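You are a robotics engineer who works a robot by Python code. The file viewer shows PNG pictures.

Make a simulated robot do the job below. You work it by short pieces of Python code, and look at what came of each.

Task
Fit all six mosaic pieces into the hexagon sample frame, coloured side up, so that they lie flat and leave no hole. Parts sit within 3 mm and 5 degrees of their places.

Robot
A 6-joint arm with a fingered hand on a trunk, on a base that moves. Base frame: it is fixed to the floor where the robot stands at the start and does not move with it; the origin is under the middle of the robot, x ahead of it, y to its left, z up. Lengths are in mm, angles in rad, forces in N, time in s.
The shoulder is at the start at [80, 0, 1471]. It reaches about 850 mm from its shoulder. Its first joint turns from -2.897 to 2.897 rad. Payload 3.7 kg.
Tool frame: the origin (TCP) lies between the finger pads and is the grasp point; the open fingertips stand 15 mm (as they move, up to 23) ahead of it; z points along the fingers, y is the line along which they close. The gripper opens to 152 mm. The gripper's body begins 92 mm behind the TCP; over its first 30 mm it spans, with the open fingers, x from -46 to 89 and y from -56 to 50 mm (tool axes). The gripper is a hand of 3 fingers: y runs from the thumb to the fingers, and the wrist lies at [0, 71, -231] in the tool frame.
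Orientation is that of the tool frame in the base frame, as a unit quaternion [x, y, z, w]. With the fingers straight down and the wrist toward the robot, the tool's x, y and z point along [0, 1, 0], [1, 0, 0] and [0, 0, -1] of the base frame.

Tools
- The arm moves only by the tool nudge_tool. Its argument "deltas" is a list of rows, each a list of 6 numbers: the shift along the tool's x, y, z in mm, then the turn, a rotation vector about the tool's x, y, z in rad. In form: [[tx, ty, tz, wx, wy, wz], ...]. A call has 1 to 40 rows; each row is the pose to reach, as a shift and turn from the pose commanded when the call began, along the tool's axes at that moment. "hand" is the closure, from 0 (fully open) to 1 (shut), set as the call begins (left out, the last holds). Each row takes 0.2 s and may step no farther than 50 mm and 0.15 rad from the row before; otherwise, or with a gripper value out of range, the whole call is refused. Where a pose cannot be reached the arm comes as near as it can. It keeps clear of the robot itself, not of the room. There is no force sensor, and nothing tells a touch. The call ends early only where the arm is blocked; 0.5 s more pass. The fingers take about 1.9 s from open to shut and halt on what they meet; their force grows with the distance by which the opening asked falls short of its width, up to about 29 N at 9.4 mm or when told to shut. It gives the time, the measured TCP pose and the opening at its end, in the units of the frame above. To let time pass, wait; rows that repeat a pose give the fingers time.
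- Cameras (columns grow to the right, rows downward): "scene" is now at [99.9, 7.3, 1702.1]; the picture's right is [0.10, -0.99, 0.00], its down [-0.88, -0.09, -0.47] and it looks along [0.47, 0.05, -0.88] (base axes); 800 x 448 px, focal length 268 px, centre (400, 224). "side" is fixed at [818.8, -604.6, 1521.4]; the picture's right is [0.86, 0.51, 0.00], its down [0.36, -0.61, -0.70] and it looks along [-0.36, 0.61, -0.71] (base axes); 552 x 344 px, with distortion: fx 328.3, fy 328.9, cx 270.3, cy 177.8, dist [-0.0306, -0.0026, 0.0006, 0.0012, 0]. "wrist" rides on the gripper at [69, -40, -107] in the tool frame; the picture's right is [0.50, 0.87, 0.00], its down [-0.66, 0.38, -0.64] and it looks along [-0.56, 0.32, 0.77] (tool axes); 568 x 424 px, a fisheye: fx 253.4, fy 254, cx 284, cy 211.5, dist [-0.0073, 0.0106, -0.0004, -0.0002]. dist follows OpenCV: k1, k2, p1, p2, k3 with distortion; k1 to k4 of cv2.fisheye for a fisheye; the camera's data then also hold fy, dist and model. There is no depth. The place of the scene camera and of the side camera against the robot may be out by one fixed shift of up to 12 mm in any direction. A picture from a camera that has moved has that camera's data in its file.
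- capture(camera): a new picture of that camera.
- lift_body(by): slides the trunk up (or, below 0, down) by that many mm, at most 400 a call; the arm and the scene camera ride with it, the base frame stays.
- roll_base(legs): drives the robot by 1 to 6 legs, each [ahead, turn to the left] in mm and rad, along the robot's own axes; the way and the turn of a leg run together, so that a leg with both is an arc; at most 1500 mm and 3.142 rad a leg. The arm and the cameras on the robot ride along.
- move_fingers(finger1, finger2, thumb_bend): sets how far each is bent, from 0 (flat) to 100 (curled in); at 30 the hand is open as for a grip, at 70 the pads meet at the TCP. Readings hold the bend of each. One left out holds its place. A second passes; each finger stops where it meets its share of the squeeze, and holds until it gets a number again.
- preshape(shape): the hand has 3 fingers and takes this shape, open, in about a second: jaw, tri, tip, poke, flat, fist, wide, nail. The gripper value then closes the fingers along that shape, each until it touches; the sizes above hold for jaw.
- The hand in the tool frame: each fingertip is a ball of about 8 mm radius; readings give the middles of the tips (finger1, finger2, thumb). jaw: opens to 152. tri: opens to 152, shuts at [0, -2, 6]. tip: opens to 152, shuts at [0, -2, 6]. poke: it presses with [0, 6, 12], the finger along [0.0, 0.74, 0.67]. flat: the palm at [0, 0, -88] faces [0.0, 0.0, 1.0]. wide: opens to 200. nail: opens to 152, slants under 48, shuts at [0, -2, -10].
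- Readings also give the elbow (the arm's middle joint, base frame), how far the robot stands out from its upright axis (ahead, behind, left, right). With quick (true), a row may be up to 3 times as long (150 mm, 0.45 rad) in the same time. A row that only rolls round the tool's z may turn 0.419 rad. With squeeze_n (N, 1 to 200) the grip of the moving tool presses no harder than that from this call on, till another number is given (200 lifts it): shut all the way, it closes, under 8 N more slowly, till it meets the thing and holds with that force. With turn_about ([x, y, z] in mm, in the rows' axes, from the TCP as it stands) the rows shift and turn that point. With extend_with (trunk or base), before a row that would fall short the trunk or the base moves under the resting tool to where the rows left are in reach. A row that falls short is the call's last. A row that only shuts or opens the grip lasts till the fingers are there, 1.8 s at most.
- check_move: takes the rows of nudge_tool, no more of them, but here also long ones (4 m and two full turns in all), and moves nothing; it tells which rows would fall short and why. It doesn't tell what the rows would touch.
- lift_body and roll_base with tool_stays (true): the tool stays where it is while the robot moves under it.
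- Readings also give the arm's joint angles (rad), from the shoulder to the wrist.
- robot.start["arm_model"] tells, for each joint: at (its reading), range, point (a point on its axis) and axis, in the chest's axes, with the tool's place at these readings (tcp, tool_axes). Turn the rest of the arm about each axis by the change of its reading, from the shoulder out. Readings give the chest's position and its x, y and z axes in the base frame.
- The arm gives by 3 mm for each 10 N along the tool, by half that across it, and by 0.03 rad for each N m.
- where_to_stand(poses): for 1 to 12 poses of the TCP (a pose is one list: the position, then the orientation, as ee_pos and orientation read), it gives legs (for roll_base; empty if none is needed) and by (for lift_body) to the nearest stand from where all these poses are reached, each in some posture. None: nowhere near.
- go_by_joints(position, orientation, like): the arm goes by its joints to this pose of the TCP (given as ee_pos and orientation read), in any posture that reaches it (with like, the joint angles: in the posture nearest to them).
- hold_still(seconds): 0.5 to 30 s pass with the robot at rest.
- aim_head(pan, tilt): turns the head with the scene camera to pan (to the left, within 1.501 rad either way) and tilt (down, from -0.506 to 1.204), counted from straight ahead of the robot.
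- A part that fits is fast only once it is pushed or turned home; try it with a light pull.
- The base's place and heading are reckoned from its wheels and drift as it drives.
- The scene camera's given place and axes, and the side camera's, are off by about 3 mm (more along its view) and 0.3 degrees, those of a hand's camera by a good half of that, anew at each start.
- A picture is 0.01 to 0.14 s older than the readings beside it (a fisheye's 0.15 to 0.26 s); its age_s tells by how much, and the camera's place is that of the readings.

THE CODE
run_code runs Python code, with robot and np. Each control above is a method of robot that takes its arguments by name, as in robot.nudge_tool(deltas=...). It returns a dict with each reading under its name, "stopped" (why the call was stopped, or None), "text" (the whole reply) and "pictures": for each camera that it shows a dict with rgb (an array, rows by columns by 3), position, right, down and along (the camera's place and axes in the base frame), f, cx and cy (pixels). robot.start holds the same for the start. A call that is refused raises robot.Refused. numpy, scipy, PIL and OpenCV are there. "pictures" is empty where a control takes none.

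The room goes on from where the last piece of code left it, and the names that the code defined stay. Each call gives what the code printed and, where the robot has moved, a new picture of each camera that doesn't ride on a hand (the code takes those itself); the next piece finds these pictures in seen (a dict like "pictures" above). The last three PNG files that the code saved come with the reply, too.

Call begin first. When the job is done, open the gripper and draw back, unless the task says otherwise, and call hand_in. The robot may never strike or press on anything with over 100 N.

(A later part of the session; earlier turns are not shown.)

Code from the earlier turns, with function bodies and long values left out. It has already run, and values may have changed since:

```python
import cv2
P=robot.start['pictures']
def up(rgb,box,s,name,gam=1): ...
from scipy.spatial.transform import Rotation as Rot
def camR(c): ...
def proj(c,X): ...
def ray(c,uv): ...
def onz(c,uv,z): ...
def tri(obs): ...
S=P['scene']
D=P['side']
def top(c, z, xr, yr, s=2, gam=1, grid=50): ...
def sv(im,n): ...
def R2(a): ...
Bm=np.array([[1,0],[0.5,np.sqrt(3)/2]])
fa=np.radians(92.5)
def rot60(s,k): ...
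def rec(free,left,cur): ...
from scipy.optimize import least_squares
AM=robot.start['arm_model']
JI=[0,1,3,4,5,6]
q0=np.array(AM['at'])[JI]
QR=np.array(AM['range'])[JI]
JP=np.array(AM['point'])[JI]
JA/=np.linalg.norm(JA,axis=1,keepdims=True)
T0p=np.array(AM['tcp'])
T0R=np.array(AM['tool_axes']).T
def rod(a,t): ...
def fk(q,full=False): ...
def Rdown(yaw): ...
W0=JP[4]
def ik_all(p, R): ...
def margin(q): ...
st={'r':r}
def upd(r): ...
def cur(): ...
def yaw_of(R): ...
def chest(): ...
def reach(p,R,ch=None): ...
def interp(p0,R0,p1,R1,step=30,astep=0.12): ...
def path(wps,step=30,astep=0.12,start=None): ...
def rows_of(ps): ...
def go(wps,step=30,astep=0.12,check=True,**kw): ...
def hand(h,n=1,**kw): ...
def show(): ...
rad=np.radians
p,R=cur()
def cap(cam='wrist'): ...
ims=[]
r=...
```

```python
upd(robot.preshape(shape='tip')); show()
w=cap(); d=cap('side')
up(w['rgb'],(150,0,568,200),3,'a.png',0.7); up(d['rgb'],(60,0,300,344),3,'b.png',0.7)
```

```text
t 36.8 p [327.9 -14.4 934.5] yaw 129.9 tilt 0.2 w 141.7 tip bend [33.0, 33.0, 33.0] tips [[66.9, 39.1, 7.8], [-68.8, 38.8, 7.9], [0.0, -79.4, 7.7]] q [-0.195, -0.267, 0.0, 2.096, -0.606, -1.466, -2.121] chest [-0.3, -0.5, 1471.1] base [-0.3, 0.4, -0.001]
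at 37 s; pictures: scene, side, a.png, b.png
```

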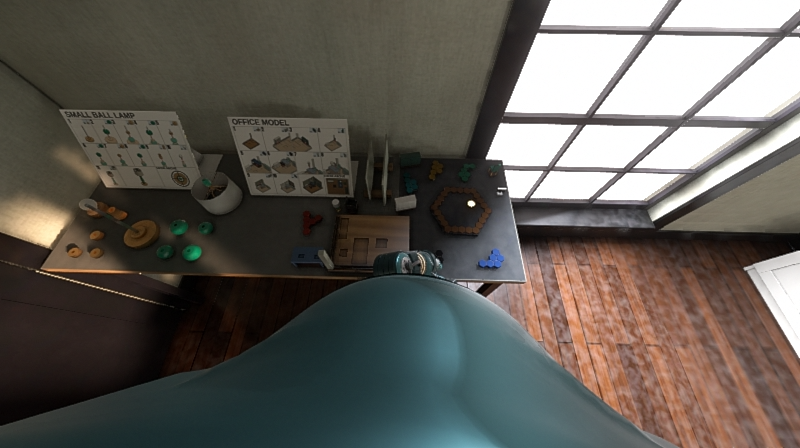

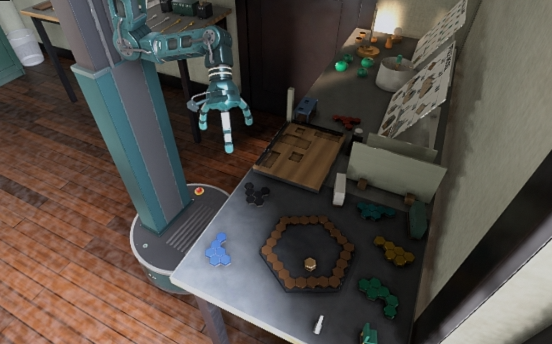

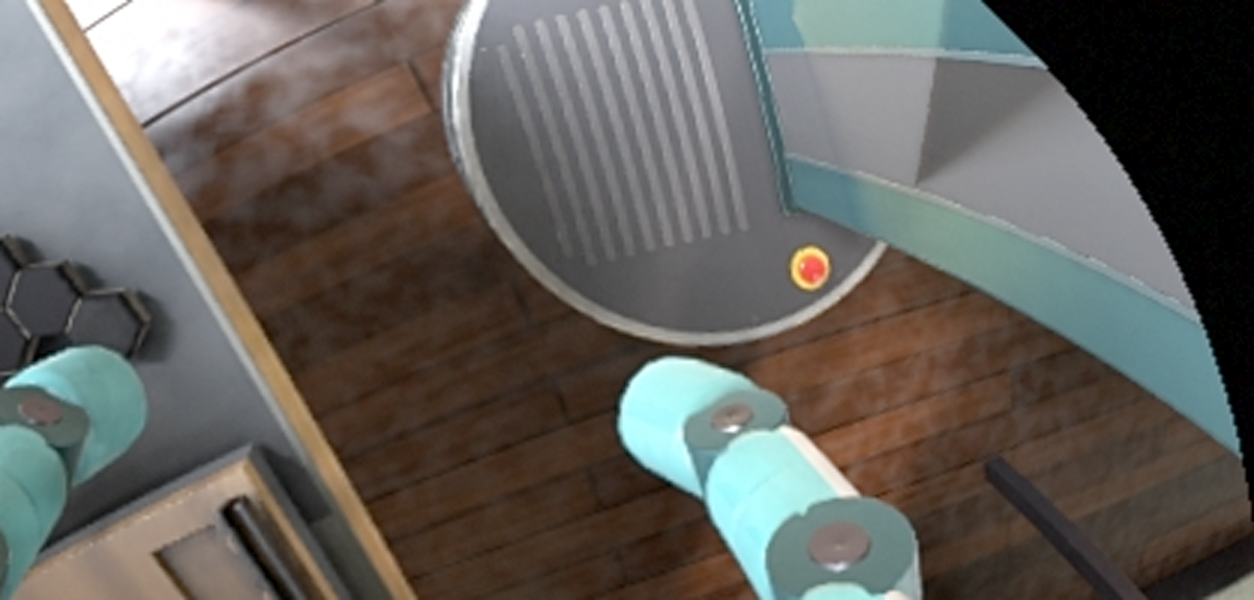

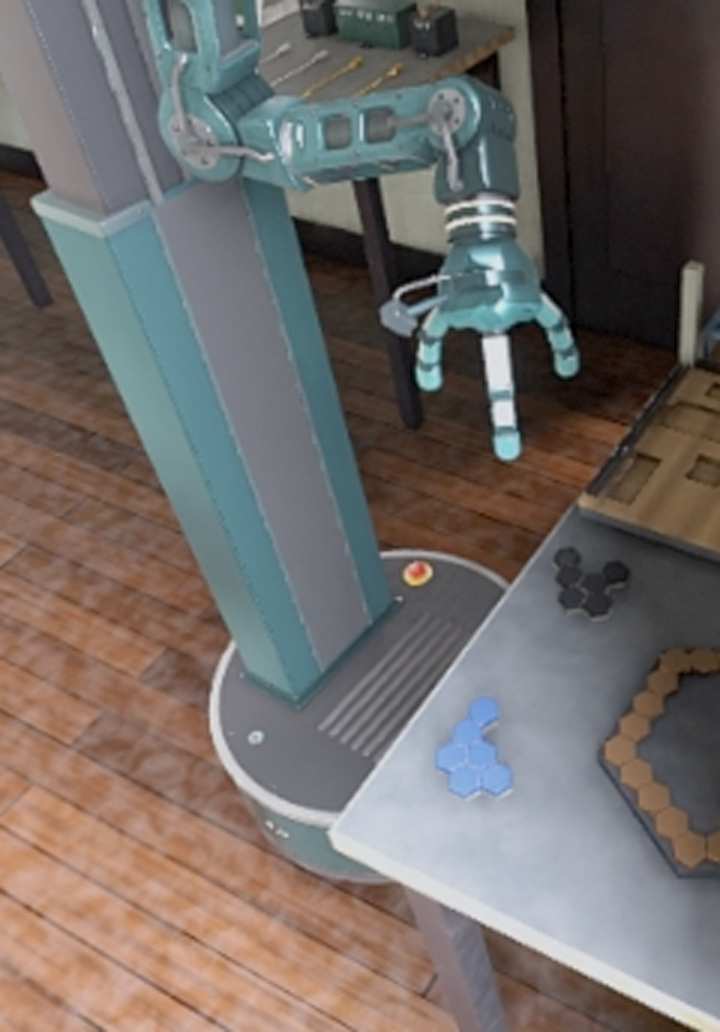

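```python
print('estop',tri([(w,np.array([810,268])/3+[150,0]-0.5),(d,np.array([418,570])/3+[60,0]-0.5)]))
print('col',tri([(w,np.array([790,210])/3+[150,0]-0.5),(d,np.array([397,603])/3+[60,0]-0.5)]))
def sd(a,b): return tri([(S,np.array(a)/5+[280,120]-0.5),(D,np.array(b)/4+[160,90]-0.5)])
print('panel far top',sd((531,70),(1148,314)),'panel near top',sd((512,318),(775,207)))
print('white top',sd((575,392),(708,333)),sd((678,373),(740,418)))
print('green roof',sd((600,170),(1060,448)),sd((698,162),(1062,560)))
print('pillar',sd((205,655),(520,-10)), tri([(S,np.array([205,655])/5+[280,120]-0.5),(D,np.array([291,89]))]))
print('lamp',sd((278,410),(795,160)))
w0=P['wrist']
print('leg', onz(w0,[[541/2,295/2]],0))
print('small white', sd((1110,342),(645,915)), sd((1098,367),(628,965)))
```

```text
estop (array([-33.48109955, 156.81655969, 337.12076262]), [array([ 0.1, -0.2]), array([ 0.1, -0. ])])
col (array([-34.06225152,  99.83265819, 311.37510209]), [array([ 0.4, -0.4]), array([0.4, 0. ])])
panel far top (array([902.51083027, 148.60741997, 941.30548397]), [array([-0.1, -0.2]), array([-0.2,  0.1])]) panel near top (array([657.98804263, 128.83875701, 943.5610529 ]), [array([0.2, 0.4]), array([ 0.5, -0.3])])
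white top (array([647.80047945,  80.36660921, 862.08211738]), [array([1.4, 2.1]), array([ 2.9, -1.6])]) (array([690.20911598,  12.20329798, 852.23363537]), [array([-0.2, -0.4]), array([-0.5,  0.3])])
green roof (array([885.9639526 ,  92.88734566, 854.83098285]), [array([-0.2, -0.4]), array([-0.6,  0.3])]) (array([909.93771953,  10.96725837, 845.25541707]), [array([0.1, 0.1]), array([ 0.2, -0.1])])
pillar (array([380.15727707, 273.6129439 , 959.3727081 ]), [array([0.5, 0.7]), array([ 0.7, -0.4])]) (array([383.82222869, 277.10692595, 950.91641863]), [array([0.4, 0.5]), array([ 0.5, -0.3])])
lamp (array([624.1352088 , 308.67143176, 852.67385679]), [array([-0.1, -0.2]), array([-0.2,  0.1])])
leg [[ 463.97019413 -348.94766628    0.        ]]
small white (array([ 769.99713546, -323.55593473,  834.7669996 ]), [array([-0.8, -0.9]), array([-2.1,  0.8])]) (array([ 773.14194271, -331.22007137,  791.32979137]), [array([-0., -0.]), array([-0.1,  0. ])])
at 37 s; pictures: none, as the robot has not moved
```

```python
upd(robot.roll_base(legs=[[240,0]])); show()
go([([590,-190,934],Rdown(rad(100)))]); show()
w=cap(); up(w['rgb'],(0,0,568,424),2.5,'a.png',0.7)
```

```text
t 39.2 p [566.5 -15.9 935.3] yaw 129.9 tilt 0.1 w 151.6 tip bend [30.0, 30.0, 30.0] tips [[72.4, 42.2, 5.8], [-73.3, 41.9, 6.7], [0.7, -84.4, 6.1]] q [-0.195, -0.267, 0.0, 2.096, -0.606, -1.464, -2.119] chest [239.7, -2.6, 1470.9] base [235.4, 0.2, -0.007]
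t 41.0 p [ 588.1 -190.2  935.1] yaw 99.9 tilt 0.1 w 151.6 tip bend [30.0, 30.0, 30.0] tips [[72.4, 42.2, 5.8], [-73.3, 41.9, 6.7], [0.7, -84.4, 6.1]] q [0.431, -0.033, 0.0, 1.873, -0.567, -1.422, -2.211] chest [235.8, -1.3, 1470.9] base [235.3, 0.2, -0.007]
at 41 s; pictures: scene, side, a.png
```

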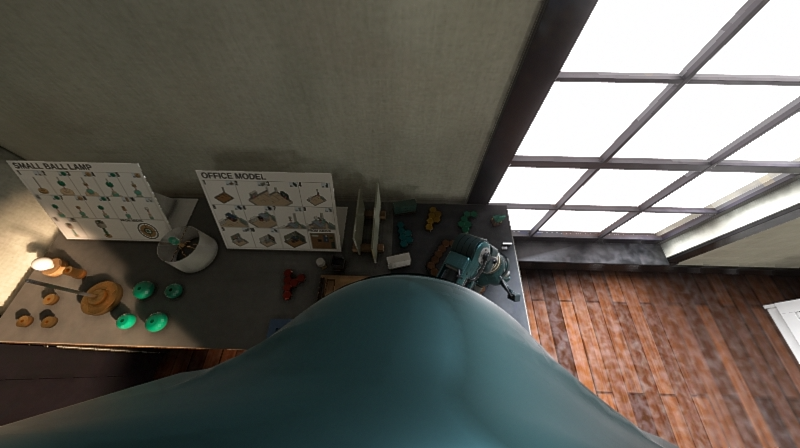

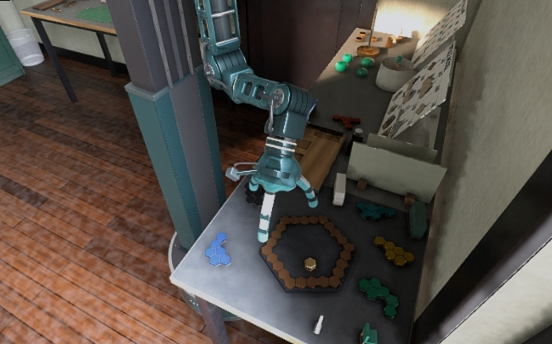

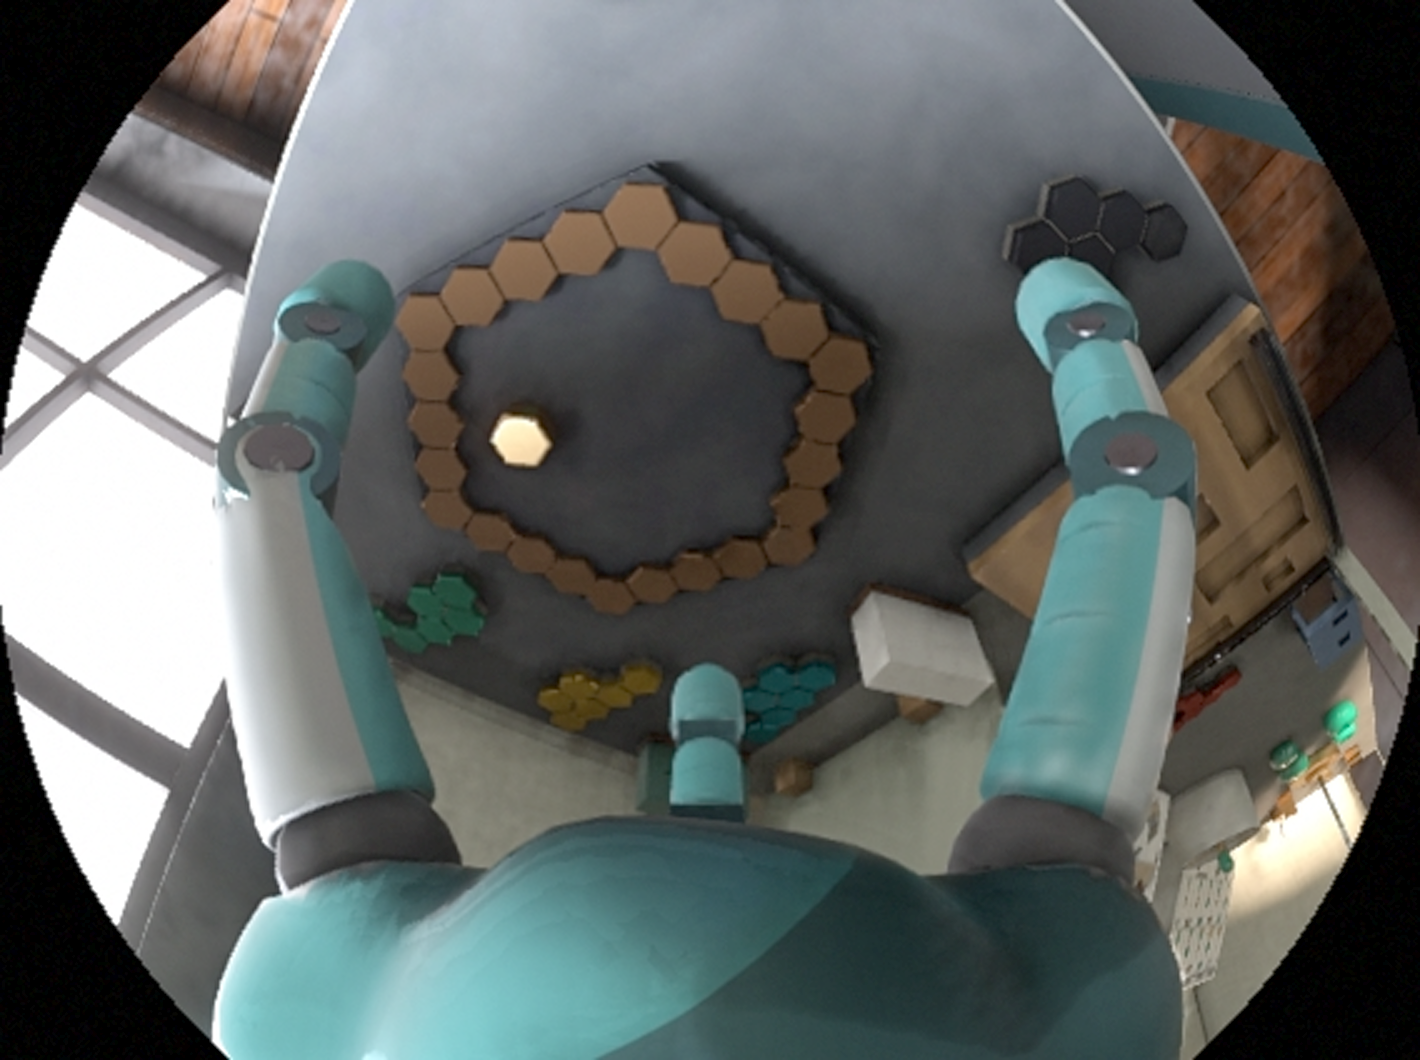

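```python
upd(robot.lift_body(by=-50)); show()
def settle(t=1.0): return upd(robot.hold_still(seconds=t))
views=[]
settle(); views.append(cap())
for p,y in [((650,-170,880),70),((670,-160,865),100),((680,-190,870),135),((660,-130,900),120),((700,-200,900),90)]:
    print(reach(p,Rdown(rad(y)))[0])
    go([(p,Rdown(rad(y)))]); settle(); show(); views.append(cap())
sv(np.vstack([np.hstack([v['rgb'] for v in views[:3]]),np.hstack([v['rgb'] for v in views[3:6]])]),'a.png')
up(views[2]['rgb'],(100,0,480,330),4,'b.png',0.7)
```

```text
t 42.2 p [ 589.4 -189.6  884.8] yaw 100.0 tilt 0.1 w 151.6 tip bend [30.0, 30.0, 30.0] tips [[72.4, 42.2, 5.8], [-73.3, 41.9, 6.7], [0.7, -84.4, 6.1]] q [0.429, -0.035, 0.0, 1.876, -0.567, -1.424, -2.211] chest [235.8, -0.3, 1421.4] base [235.3, 0.2, -0.007]
0.24918504617072657
t 45.7 p [ 649.2 -170.8  879.3] yaw 70.1 tilt 0.4 w 151.6 tip bend [30.0, 30.0, 30.0] tips [[72.4, 42.2, 5.8], [-73.3, 41.9, 6.7], [0.7, -84.4, 6.1]] q [0.279, 0.215, 0.0, 1.552, -0.716, -1.761, -1.641] chest [236.5, -0.6, 1420.9] base [235.3, 0.2, -0.007]
0.5837550472929167
t 48.1 p [ 670.6 -160.   865.2] yaw 100.0 tilt 0.3 w 151.6 tip bend [30.0, 30.0, 30.0] tips [[72.4, 42.2, 5.8], [-73.3, 41.9, 6.7], [0.7, -84.4, 6.1]] q [0.26, 0.161, 0.0, 1.571, -0.627, -1.428, -2.009] chest [236.7, -1.4, 1420.5] base [235.3, 0.2, -0.007]
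0.2678153686850946
t 50.6 p [ 680.7 -190.2  871.1] yaw 135.0 tilt 0.3 w 151.6 tip bend [30.0, 30.0, 30.0] tips [[72.4, 42.2, 5.8], [-73.3, 41.9, 6.7], [0.7, -84.4, 6.1]] q [0.419, 0.133, 0.0, 1.63, -0.258, -1.114, -2.738] chest [236.7, -1.4, 1420.5] base [235.3, 0.2, -0.007]
0.6089467305068743
t 52.7 p [ 660.2 -130.1  899.5] yaw 119.8 tilt 0.3 w 151.6 tip bend [30.0, 30.0, 30.0] tips [[72.4, 42.2, 5.8], [-73.3, 41.9, 6.7], [0.7, -84.4, 6.1]] q [0.216, 0.054, 0.0, 1.833, -0.506, -1.393, -2.342] chest [236.8, -1.4, 1420.5] base [235.3, 0.2, -0.007]
0.4680920890148734
code6:46: RuntimeWarning: invalid value encountered in arccos
  print('t',r['time'],'p',p.round(1),'yaw',np.degrees(yaw_of(R)).round(1),'tilt',np.degrees(np.arccos(-R[2,2])).round(1),'w',r['gripper_width'],r['shape'],'bend',r['bend'],'tips',r['fingertips'],'q',r['joint angles'],'chest',r['chest position'],'base',r['robot x, y, heading'])
t 55.3 p [ 699.3 -199.7  899.5] yaw 90.2 tilt nan w 151.6 tip bend [30.0, 30.0, 30.0] tips [[72.4, 42.2, 5.8], [-73.3, 41.9, 6.7], [0.7, -84.4, 6.1]] q [0.323, 0.318, 0.0, 1.475, -0.656, -1.538, -1.962] chest [236.9, -1.6, 1420.5] base [235.3, 0.2, -0.007]
at 55 s; pictures: scene, side, a.png, b.png
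```

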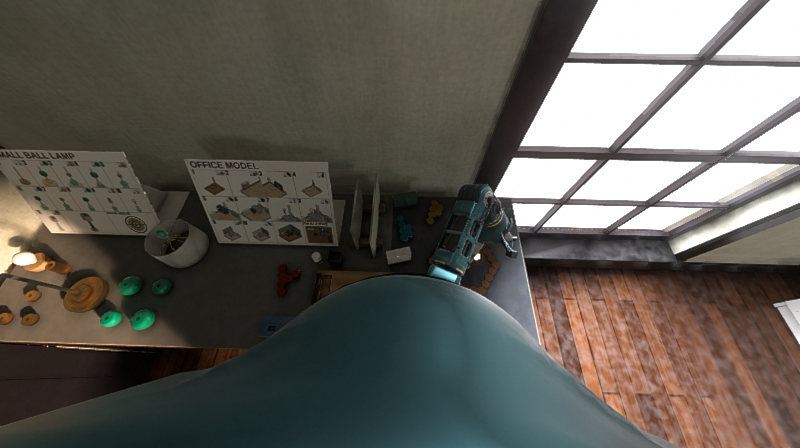

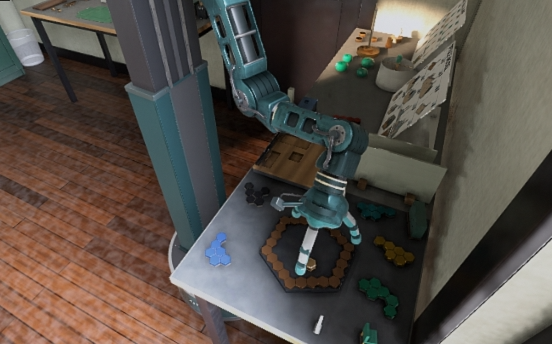

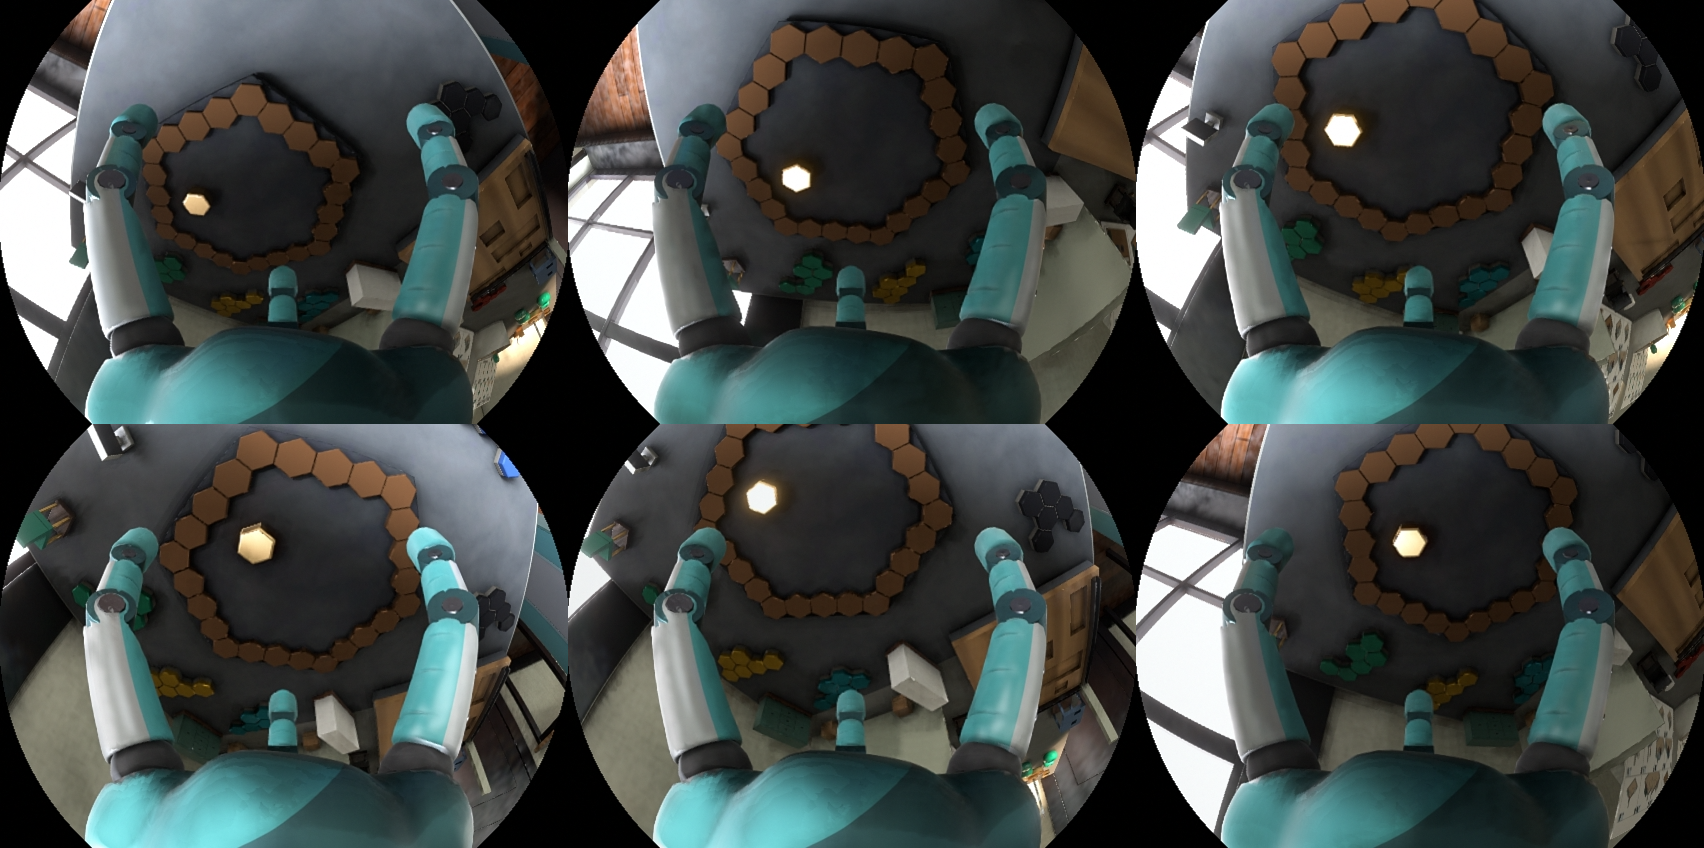

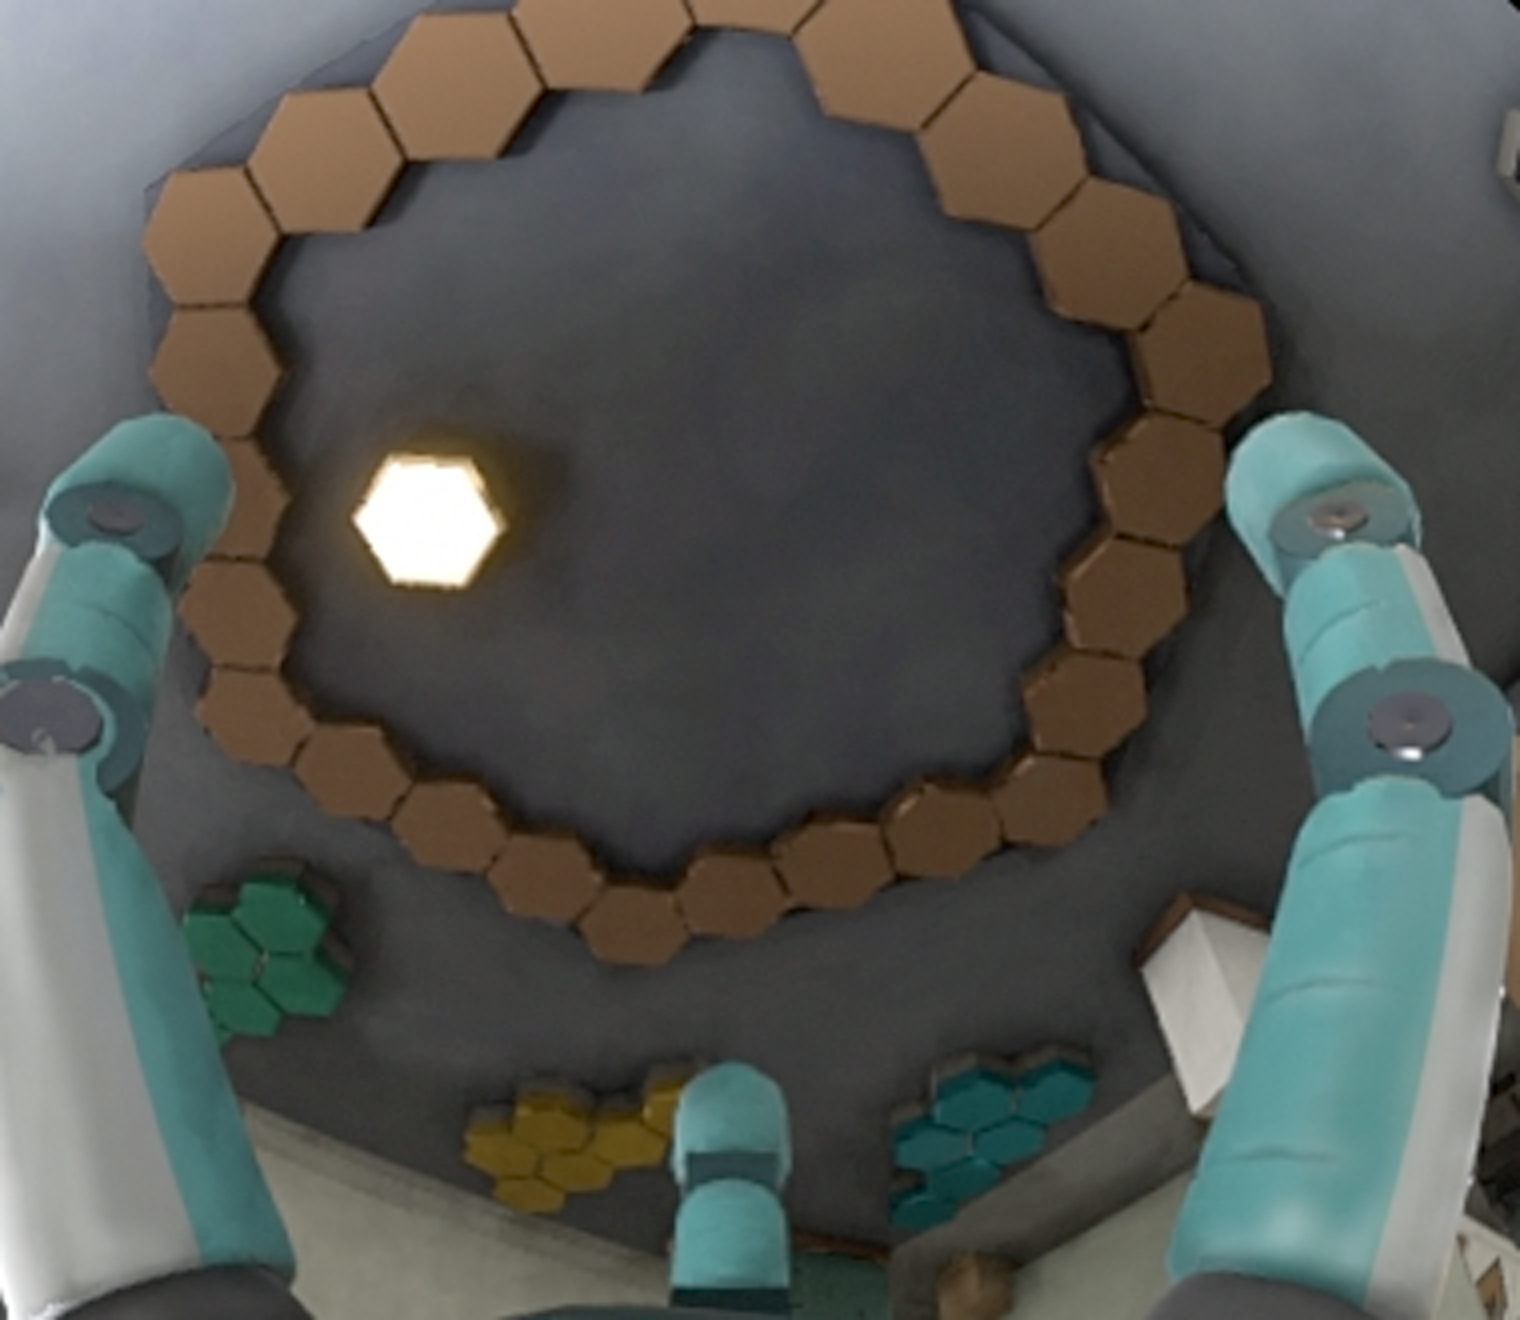

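```python
for v in views:
    p,R=v['tool']; print((R.T@(v['position']-p)).round(2), Rot.from_matrix(R.T@camR(v).T).as_rotvec().round(4))
from scipy.ndimage import map_coordinates, gaussian_filter, gaussian_filter1d
from scipy.optimize import minimize
DIRS=[(1,0),(0,1),(-1,1),(-1,0),(0,-1),(1,-1)]
rim=[(q,r) for q in range(-4,5) for r in range(-4,5) if max(abs(q),abs(r),abs(q+r))==4]
def samp(img,uv):
    if img.ndim==3: return np.stack([samp(img[...,i],uv) for i in range(img.shape[2])],-1)
    return map_coordinates(img,[uv[...,1],uv[...,0]],order=1,mode='nearest')
def seam_pts(cs,ts=(-0.3,-0.1,0.1,0.3)):
    cs=[tuple(c) for c in cs]; Pp=[];N=[]
    for c in cs:
        for d in DIRS[:3]:
            if (c[0]+d[0],c[1]+d[1]) in cs:
                n=np.array(d)@Bm; t=np.array([-n[1],n[0]])
                for s in ts: Pp.append(np.array(c)@Bm+n/2+t*s/np.sqrt(3)); N.append(n)
    return np.array(Pp),np.array(N)
def edge_pts(cs,ts=(-0.25,0,0.25)):
    cs=[tuple(c) for c in cs]; Pp=[];N=[]
    for c in cs:
        for d in DIRS:
            if (c[0]+d[0],c[1]+d[1]) not in cs:
                n=np.array(d)@Bm; t=np.array([-n[1],n[0]])
                for s in ts: Pp.append(np.array(c)@Bm+n/2+t*s/np.sqrt(3)); N.append(n)
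    return np.array(Pp),np.array(N)
def place(L,x,y,a,z,pitch): 
    q=L*pitch@R2(a).T+[x,y]; return np.c_[q,np.full(len(q),z)]
def brown(v):
    a=v['rgb'].astype(float)+8; return gaussian_filter(np.clip((a[...,0]-a[...,2])/(a[...,0]+a[...,2])/0.2,0,1),1.5)
E,EN=edge_pts(rim); Bs=[brown(v) for v in views]
def cost(x):
    s=0
    for v,b in zip(views,Bs):
        s+=np.mean(samp(b,proj(v,place(E-EN*0.08,*x)))-samp(b,proj(v,place(E+EN*0.08,*x))))
    return -s
x0=np.array([668,-168,fa,808,26]); sc=np.array([5,5,0.03,5,0.5])
res=minimize(lambda u:cost(x0+u*sc),np.zeros(5),method='Nelder-Mead',options=dict(initial_simplex=np.vstack([np.zeros(5),np.eye(5)]),maxiter=1500))
F=x0+res.x*sc; print(F,np.degrees(F[2]),res.fun)
for v,b in zip(views,Bs):
    def c1(u):
        x=F+np.r_[u[0],u[1],u[2]*0.01,0,0]
        return -np.mean(samp(b,proj(v,place(E-EN*0.08,*x)))-samp(b,proj(v,place(E+EN*0.08,*x))))
    print(minimize(c1,np.zeros(3),method='Nelder-Mead',options=dict(initial_simplex=np.vstack([np.zeros(3),np.eye(3)]))).x.round(2))
```

```text
[  68.83  -40.8  -106.67] [-0.6321 -0.3674  1.0028]
[  67.19  -39.37 -108.73] [-0.6365 -0.365   1.0044]
[  69.46  -41.43 -109.02] [-0.6335 -0.3636  1.0036]
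[  69.42  -40.14 -108.36] [-0.6335 -0.3678  1.0008]
[  69.75  -40.16 -107.7 ] [-0.6345 -0.3654  1.0007]
[  68.76  -40.63 -108.9 ] [-0.6331 -0.365   1.0019]
[ 672.20573301 -174.18183907    1.60665683  797.02081334   26.14029127] 92.05465550863079 -2.8868829013251083
[-0.55 -0.45 -0.03]
[0.86 0.29 0.11]
[-0.78 -0.56 -0.04]
[0.34 0.7  0.05]
[0.38 0.26 0.  ]
[-0.31 -0.06 -0.04]
at 55 s; pictures: none, as the robot has not moved
```

```python
def gray(v): 
    if 'g' not in v: v['g']=np.log(v['rgb'].astype(float).mean(2)+10)
    return v['g']
CAL=np.zeros(6)
def cal(v,k=None):
    k=CAL if k is None else k
    Rc=camR(v).T  # cam->world
    c=dict(v); c['position']=v['position']+Rc@k[:3]; Rn=Rc@Rot.from_rotvec(k[3:6]).as_matrix()
    c['right'],c['down'],c['along']=Rn.T
    return c
def find_seams(v,X,N3,w=2.0,minc=0.12,img=None):
    # returns measured image points, image normals, ok
    g=gray(v) if img is None else img; ts=np.arange(-w-1.5,w+1.501,0.1)
    T3=np.c_[-N3[:,1],N3[:,0],N3[:,2]]
    prof=0
    for s in (-1,0,1): prof=prof+samp(g,proj(v,X[:,None]+T3[:,None]*s+N3[:,None]*ts[None,:,None]))/3
    prof=gaussian_filter1d(prof,2,axis=1)
    k=15; sc=np.minimum(prof[:,:-2*k],prof[:,2*k:])-prof[:,k:-k]; tt=ts[k:-k]
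    s2=(prof[:,:-2*k]+prof[:,2*k:])/2-prof[:,k:-k]
    i=s2.argmax(1); ok=(sc[np.arange(len(X)),i]>minc)&(i>0)&(i<len(tt)-1)
    Xm=X+N3*tt[i][:,None]; uv=proj(v,Xm); t=proj(v,Xm+T3)-uv; n=np.c_[-t[:,1],t[:,0]]; n/=np.linalg.norm(n,axis=1,keepdims=True)
    ok&=(uv[:,0]>3)&(uv[:,0]<564)&(uv[:,1]>3)&(uv[:,1]<420)
    return uv,n,ok
SP,SN=seam_pts(rim)
def n3(N,a): return np.c_[N@R2(a).T,np.zeros(len(N))]
def rim_obs(v,F,w=2.0):
    c=cal(v); X=place(SP,*F); N3=n3(SN,F[2]); uv,n,ok=find_seams(c,X,N3,w)
    b=brown(v); ok&=(samp(b,proj(c,X+N3*5))>0.6)&(samp(b,proj(c,X-N3*5))>0.6)
    return SP[ok],uv[ok],n[ok]
def fit_all(views,F,free_cal=True,sig=0.5):
    obs=[rim_obs(v,F) for v in views]
    def f(u):
        out=[]; k=u[5:11]*[1,1,1,.01,.01,.01]
        for i,(v,(L,uv,n)) in enumerate(zip(views,obs)):
            c=cal(v,k+u[11+6*i:17+6*i]*[1,1,1,.01,.01,.01])
            out.append(((proj(c,place(L,*u[:5]))-uv)*n).sum(1)/0.25)
            out.append(u[11+6*i:17+6*i]/np.array([1,1,1,.2,.2,.2])/sig)
        out.append(u[5:11]/[2,2,2,.3,.3,.3]*(1 if free_cal else 1000))
        return np.concatenate(out)
    u=least_squares(f,np.r_[F,CAL/[1,1,1,.01,.01,.01],np.zeros(6*len(views))],loss='soft_l1')
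    print('n',[len(o[0]) for o in obs],'rms',np.sqrt(np.mean(u.fun**2))*.25,'cost',u.cost)
    C=np.linalg.inv(u.jac.T@u.jac); print('sd',np.sqrt(np.diag(C))[:11].round(3))
    return u.x
for sig in (0.01,0.5):
    u=fit_all(views,F,True,sig); print(u[:11].round(3)); print(u[11:].reshape(-1,6).round(2))
```

```text
n [62, 88, 80, 81, 67, 74] rms 1.3748942770731905 cost 403.2035547335654
sd [8.500e-02 8.200e-02 1.000e-03 2.914e+00 2.000e-02 1.890e-01 1.880e+00
 2.239e+00 7.200e-02 8.000e-02 5.900e-02]
[ 6.71379e+02 -1.73892e+02  1.61300e+00  8.00467e+02  2.60390e+01
  8.58000e-01  1.60400e+00 -2.01500e+00 -1.07000e-01  1.66000e-01
 -3.64000e-01]
[[ 0.    0.03  0.   -0.    0.   -0.  ]
 [-0.01 -1.02 -0.    0.   -0.   -0.  ]
 [ 0.    0.61  0.01 -0.    0.    0.  ]
 [-0.   -0.02 -0.    0.   -0.   -0.  ]
 [ 0.01 -0.   -0.    0.    0.    0.  ]
 [ 0.    0.    0.   -0.    0.    0.  ]]
n [62, 88, 80, 81, 67, 74] rms 0.21805048475761238 cost 128.80422046599773
sd [0.698 0.682 0.003 2.396 0.171 0.751 1.428 1.614 0.088 0.193 0.22 ]
[ 6.72133e+02 -1.74894e+02  1.60900e+00  7.98342e+02  2.59490e+01
  2.40000e-02 -0.00000e+00 -9.00000e-03 -4.30000e-02 -6.20000e-02
 -8.10000e-02]
[[ 0.24  0.79 -0.54 -0.02  0.04 -0.1 ]
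 [-0.23 -0.35 -0.4  -0.    0.04  0.01]
 [-0.13  0.68  1.29  0.01 -0.06 -0.01]
 [ 0.05 -0.22 -0.06  0.21  0.05  0.02]
 [-0.03 -0.27 -0.13 -0.02 -0.03  0.04]
 [ 0.1  -0.1   0.66 -0.08 -0.05  0.01]]
at 55 s; pictures: none, as the robot has not moved
```

```python
F=np.array([672.1,-174.9,1.609,798.3,26.0])
def show():
    r=st['r']; p,R=cur()
    print('t',r['time'],'p',p.round(1),'yaw',np.degrees(yaw_of(R)).round(1),'tilt',np.degrees(np.arccos(min(1,-R[2,2]))).round(1),'w',r['gripper_width'],r['shape'],'tips',r['fingertips'],'q',r['joint angles'],'chest',r['chest position'])
bv=[]
for p,y in [((520,-270,870),80),((480,-290,835),60),((470,-250,835),90),((500,-320,840),30)]:
    print(reach(p,Rdown(rad(y)))[0])
    go([(p,Rdown(rad(y)))]); settle(); show(); bv.append(cap())
sv(np.vstack([np.hstack([v['rgb'] for v in bv[:2]]),np.hstack([v['rgb'] for v in bv[2:4]])]),'a.png')
def crop(v,X,half=70,s=6,gam=0.8):
    uv=proj(v,np.array(X,float)); M=np.array([[s,0,(half-uv[0])*s],[0,s,(half-uv[1])*s]])
    a=cv2.warpAffine(v['rgb'],M,(2*half*s,2*half*s),flags=cv2.INTER_CUBIC)
    return (255*(a/255.)**gam).astype(np.uint8)
sv(np.hstack([crop(bv[1],(477,-290,795),100,4),crop(bv[3],(477,-290,795),100,4)]),'b.png')
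```

```text
0.6125482907667748
t 58.2 p [ 519.9 -267.8  870. ] yaw 79.9 tilt 0.1 w 151.6 tip tips [[72.4, 42.2, 5.8], [-73.3, 41.9, 6.7], [0.7, -84.4, 6.1]] q [0.742, -0.016, 0.0, 1.803, -0.586, -1.401, -2.15] chest [236.6, -1.5, 1420.5]
0.5826663500333606
t 60.3 p [ 480.  -291.   836.2] yaw 60.1 tilt 0.2 w 151.6 tip tips [[72.4, 42.2, 5.8], [-73.3, 41.9, 6.7], [0.7, -84.4, 6.1]] q [0.86, 0.014, 0.0, 1.641, -0.656, -1.424, -1.888] chest [236.7, -1.5, 1420.5]
0.6605358392450298
t 62.7 p [ 469.9 -250.7  834.5] yaw 89.9 tilt 0.1 w 151.6 tip tips [[72.4, 42.2, 5.8], [-73.3, 41.9, 6.7], [0.7, -84.4, 6.1]] q [0.864, -0.185, 0.0, 1.838, -0.478, -1.133, -2.342] chest [236.7, -1.4, 1420.5]
0.28752008852057265
t 66.0 p [ 499.7 -319.2  839.6] yaw 30.0 tilt 0.4 w 151.6 tip tips [[72.4, 42.2, 5.8], [-73.3, 41.9, 6.7], [0.7, -84.4, 6.1]] q [0.859, 0.229, 0.0, 1.377, -0.695, -1.717, -1.447] chest [236.8, -1.6, 1420.5]
at 66 s; pictures: scene, side, a.png, b.png
```

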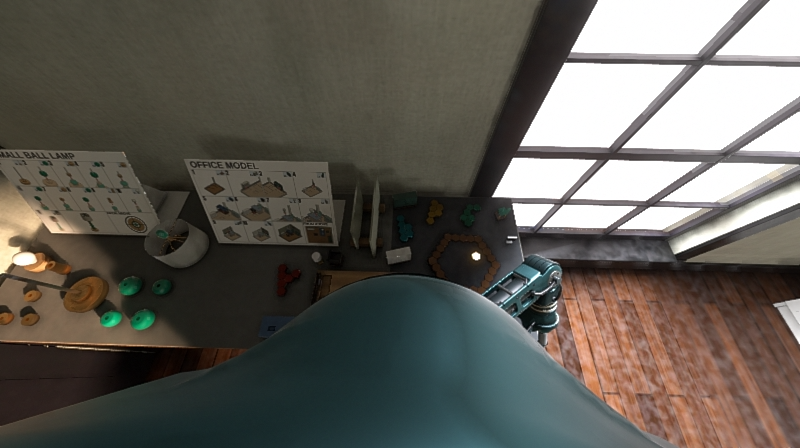

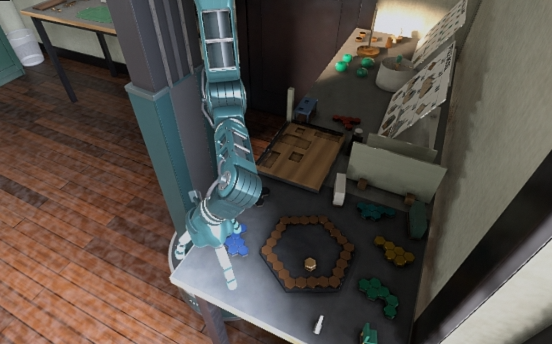

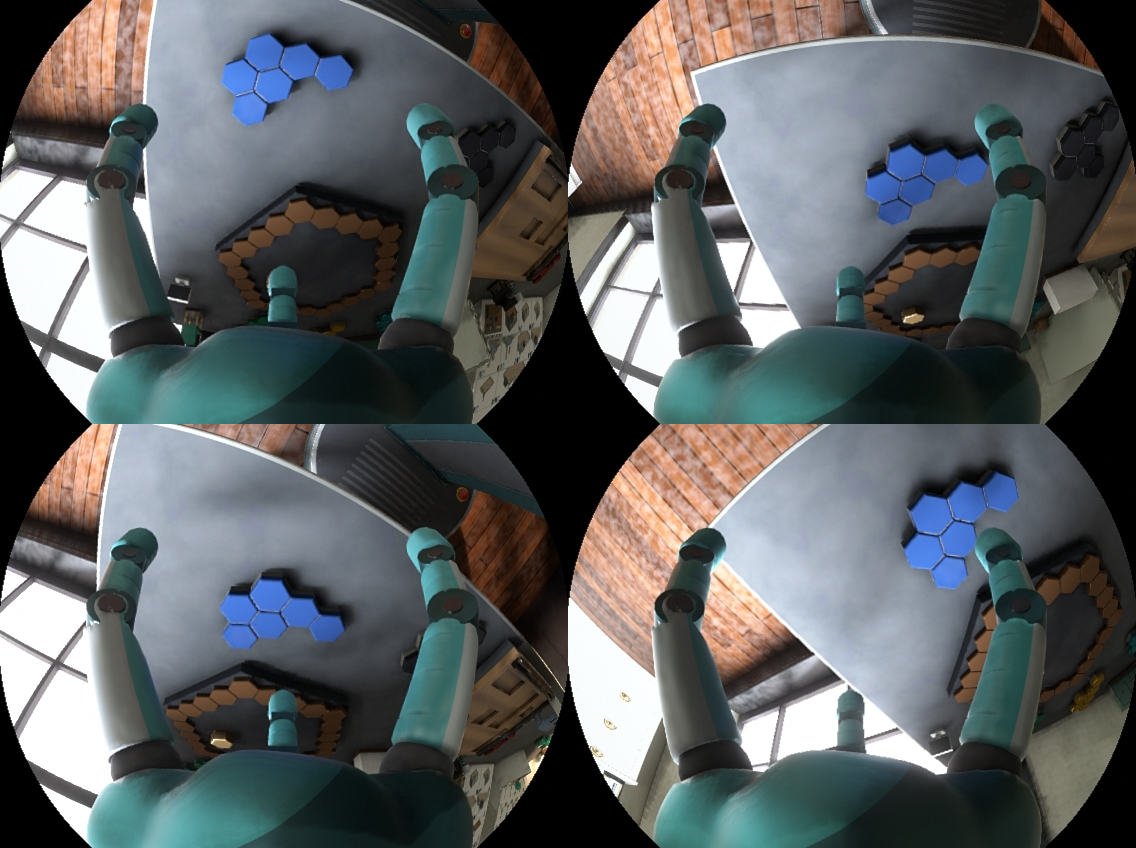

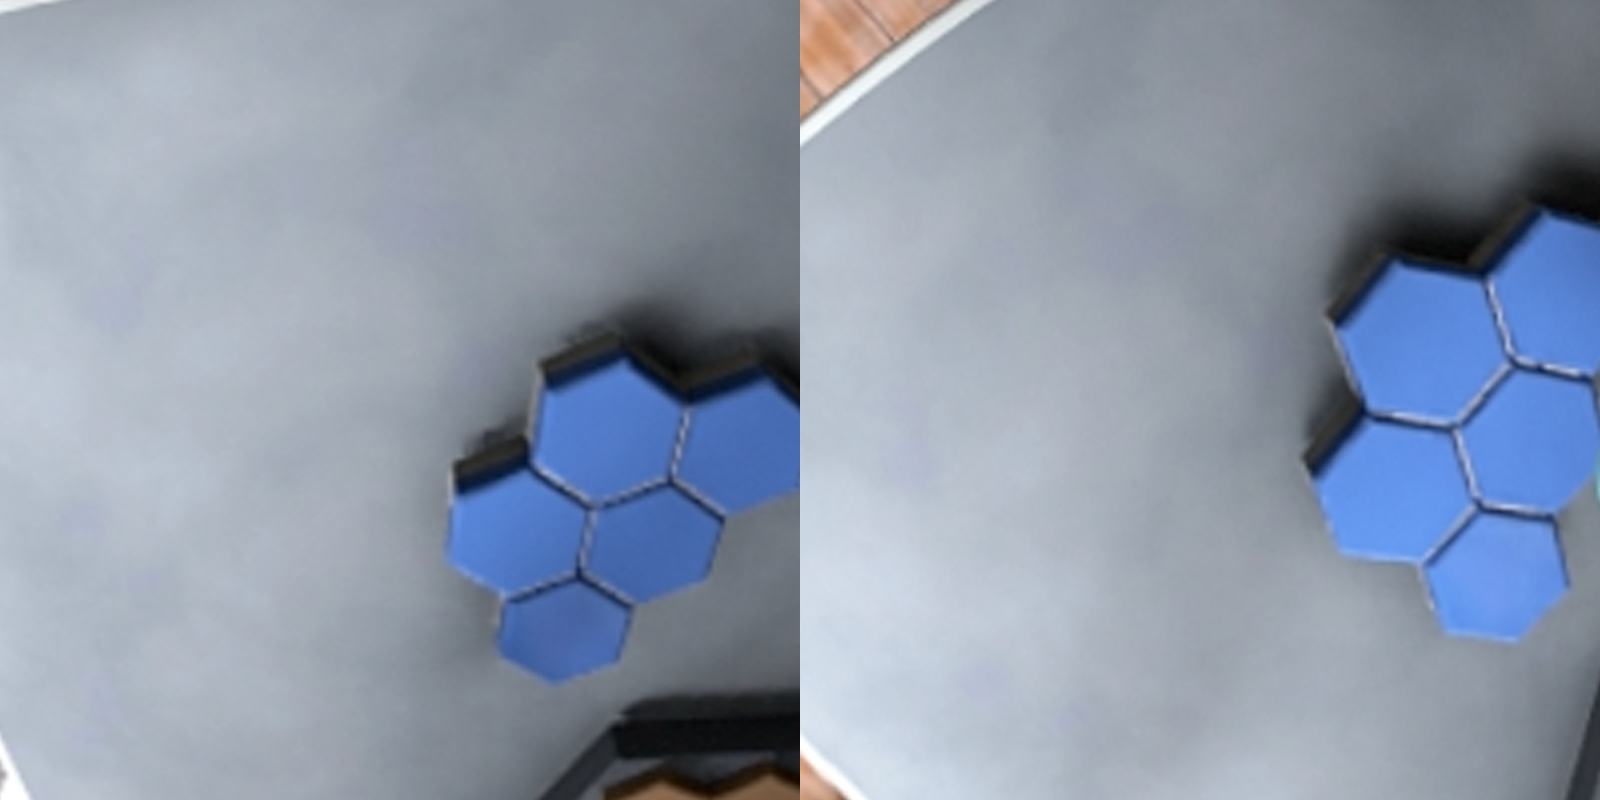

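```python
sv(np.vstack([np.hstack([top(v,792,(400,560),(-360,-200),4,0.8,20) for v in bv[i:i+2]]) for i in (0,2)]),'a.png')
for v in bv: print(v['position'],v['along'],v['tool'][0],v['age_s'])
```

```text
[ 445.1 -296.6  978.7] [ 0.6027  0.2201 -0.767 ] [ 519.9 -267.8  870. ] 0.229
[ 401.3 -292.2  942.8] [ 0.6444  0.0067 -0.7647] [ 480.  -291.   836.2] 0.25
[ 401.3 -290.7  942.6] [ 0.5581  0.3218 -0.7648] [ 469.9 -250.7  834.5] 0.233
[ 432.8 -280.   947.5] [ 0.5564 -0.3247 -0.7648] [ 499.7 -319.2  839.6] 0.24
at 66 s; pictures: a.png
```

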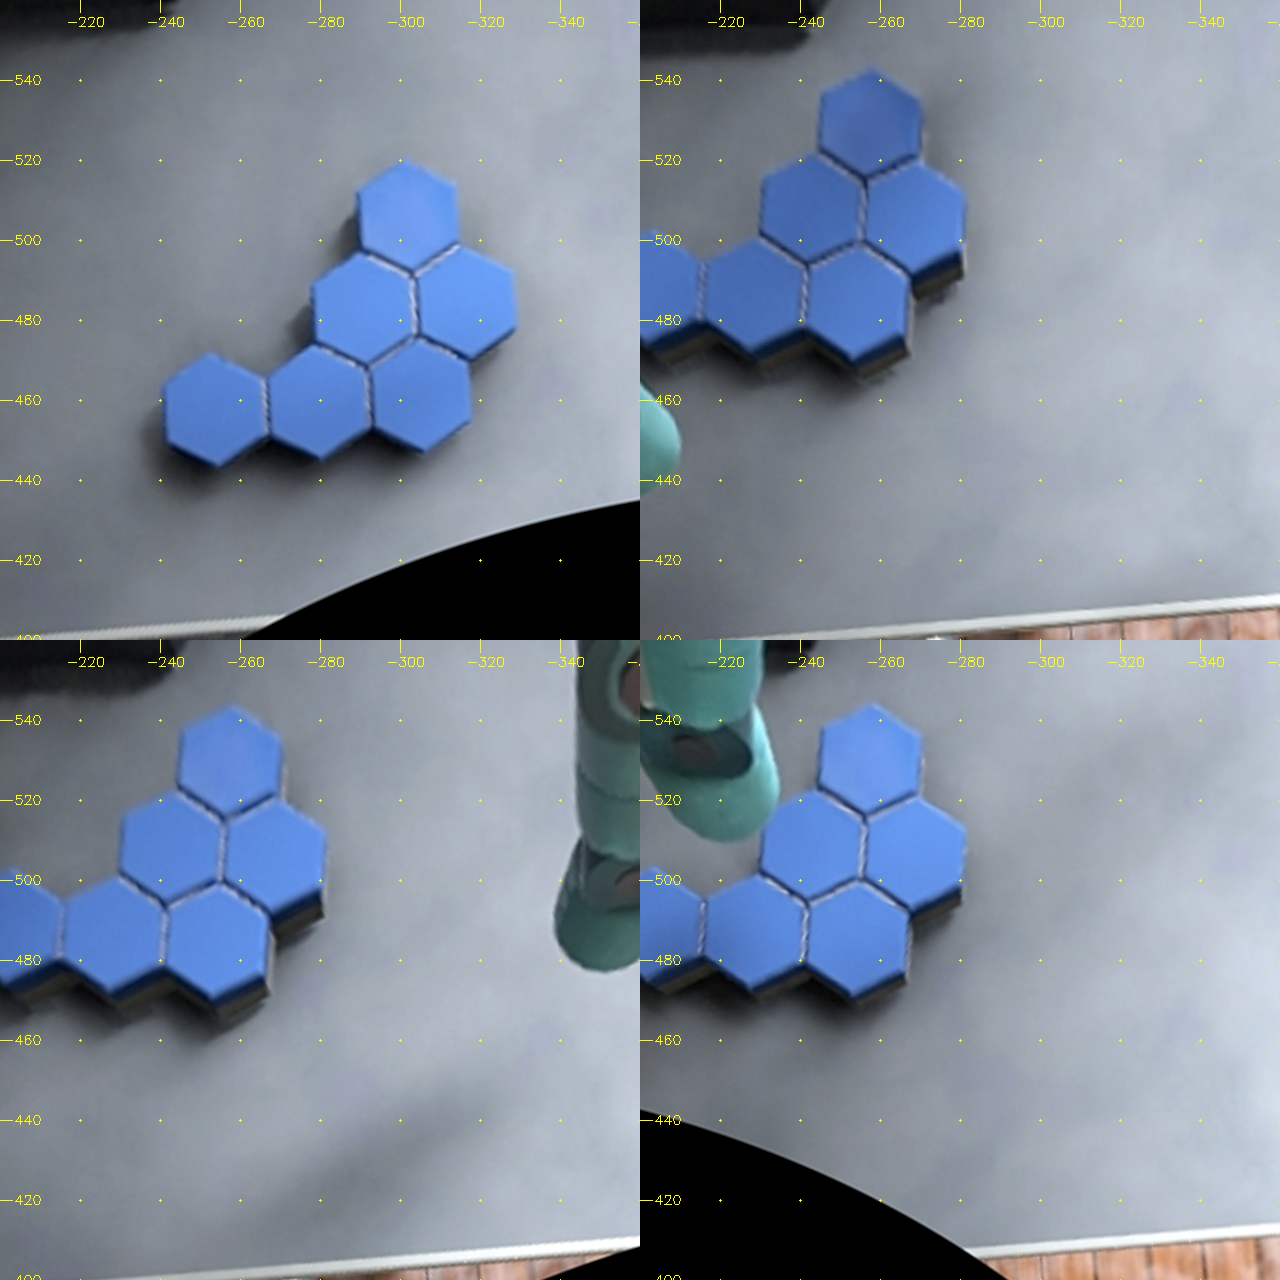

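```python
d=cap('side')
a=np.hstack([D['rgb'][90:344,160:460],d['rgb'][90:344,160:460]]); sv((255*(cv2.resize(a,None,fx=3,fy=3,interpolation=cv2.INTER_CUBIC)/255.)**0.7).astype(np.uint8),'a.png')
sv(np.hstack([crop(bv[1],(498,-243,792),70,6,0.5),crop(bv[2],(498,-243,792),70,6,0.5)]),'b.png')
sv(np.hstack([crop(bv[1],(570,-225,795),60,7,0.5),crop(bv[2],(570,-225,795),60,7,0.5)]),'c.png')
```

```text
at 66 s; pictures: a.png, b.png, c.png
```

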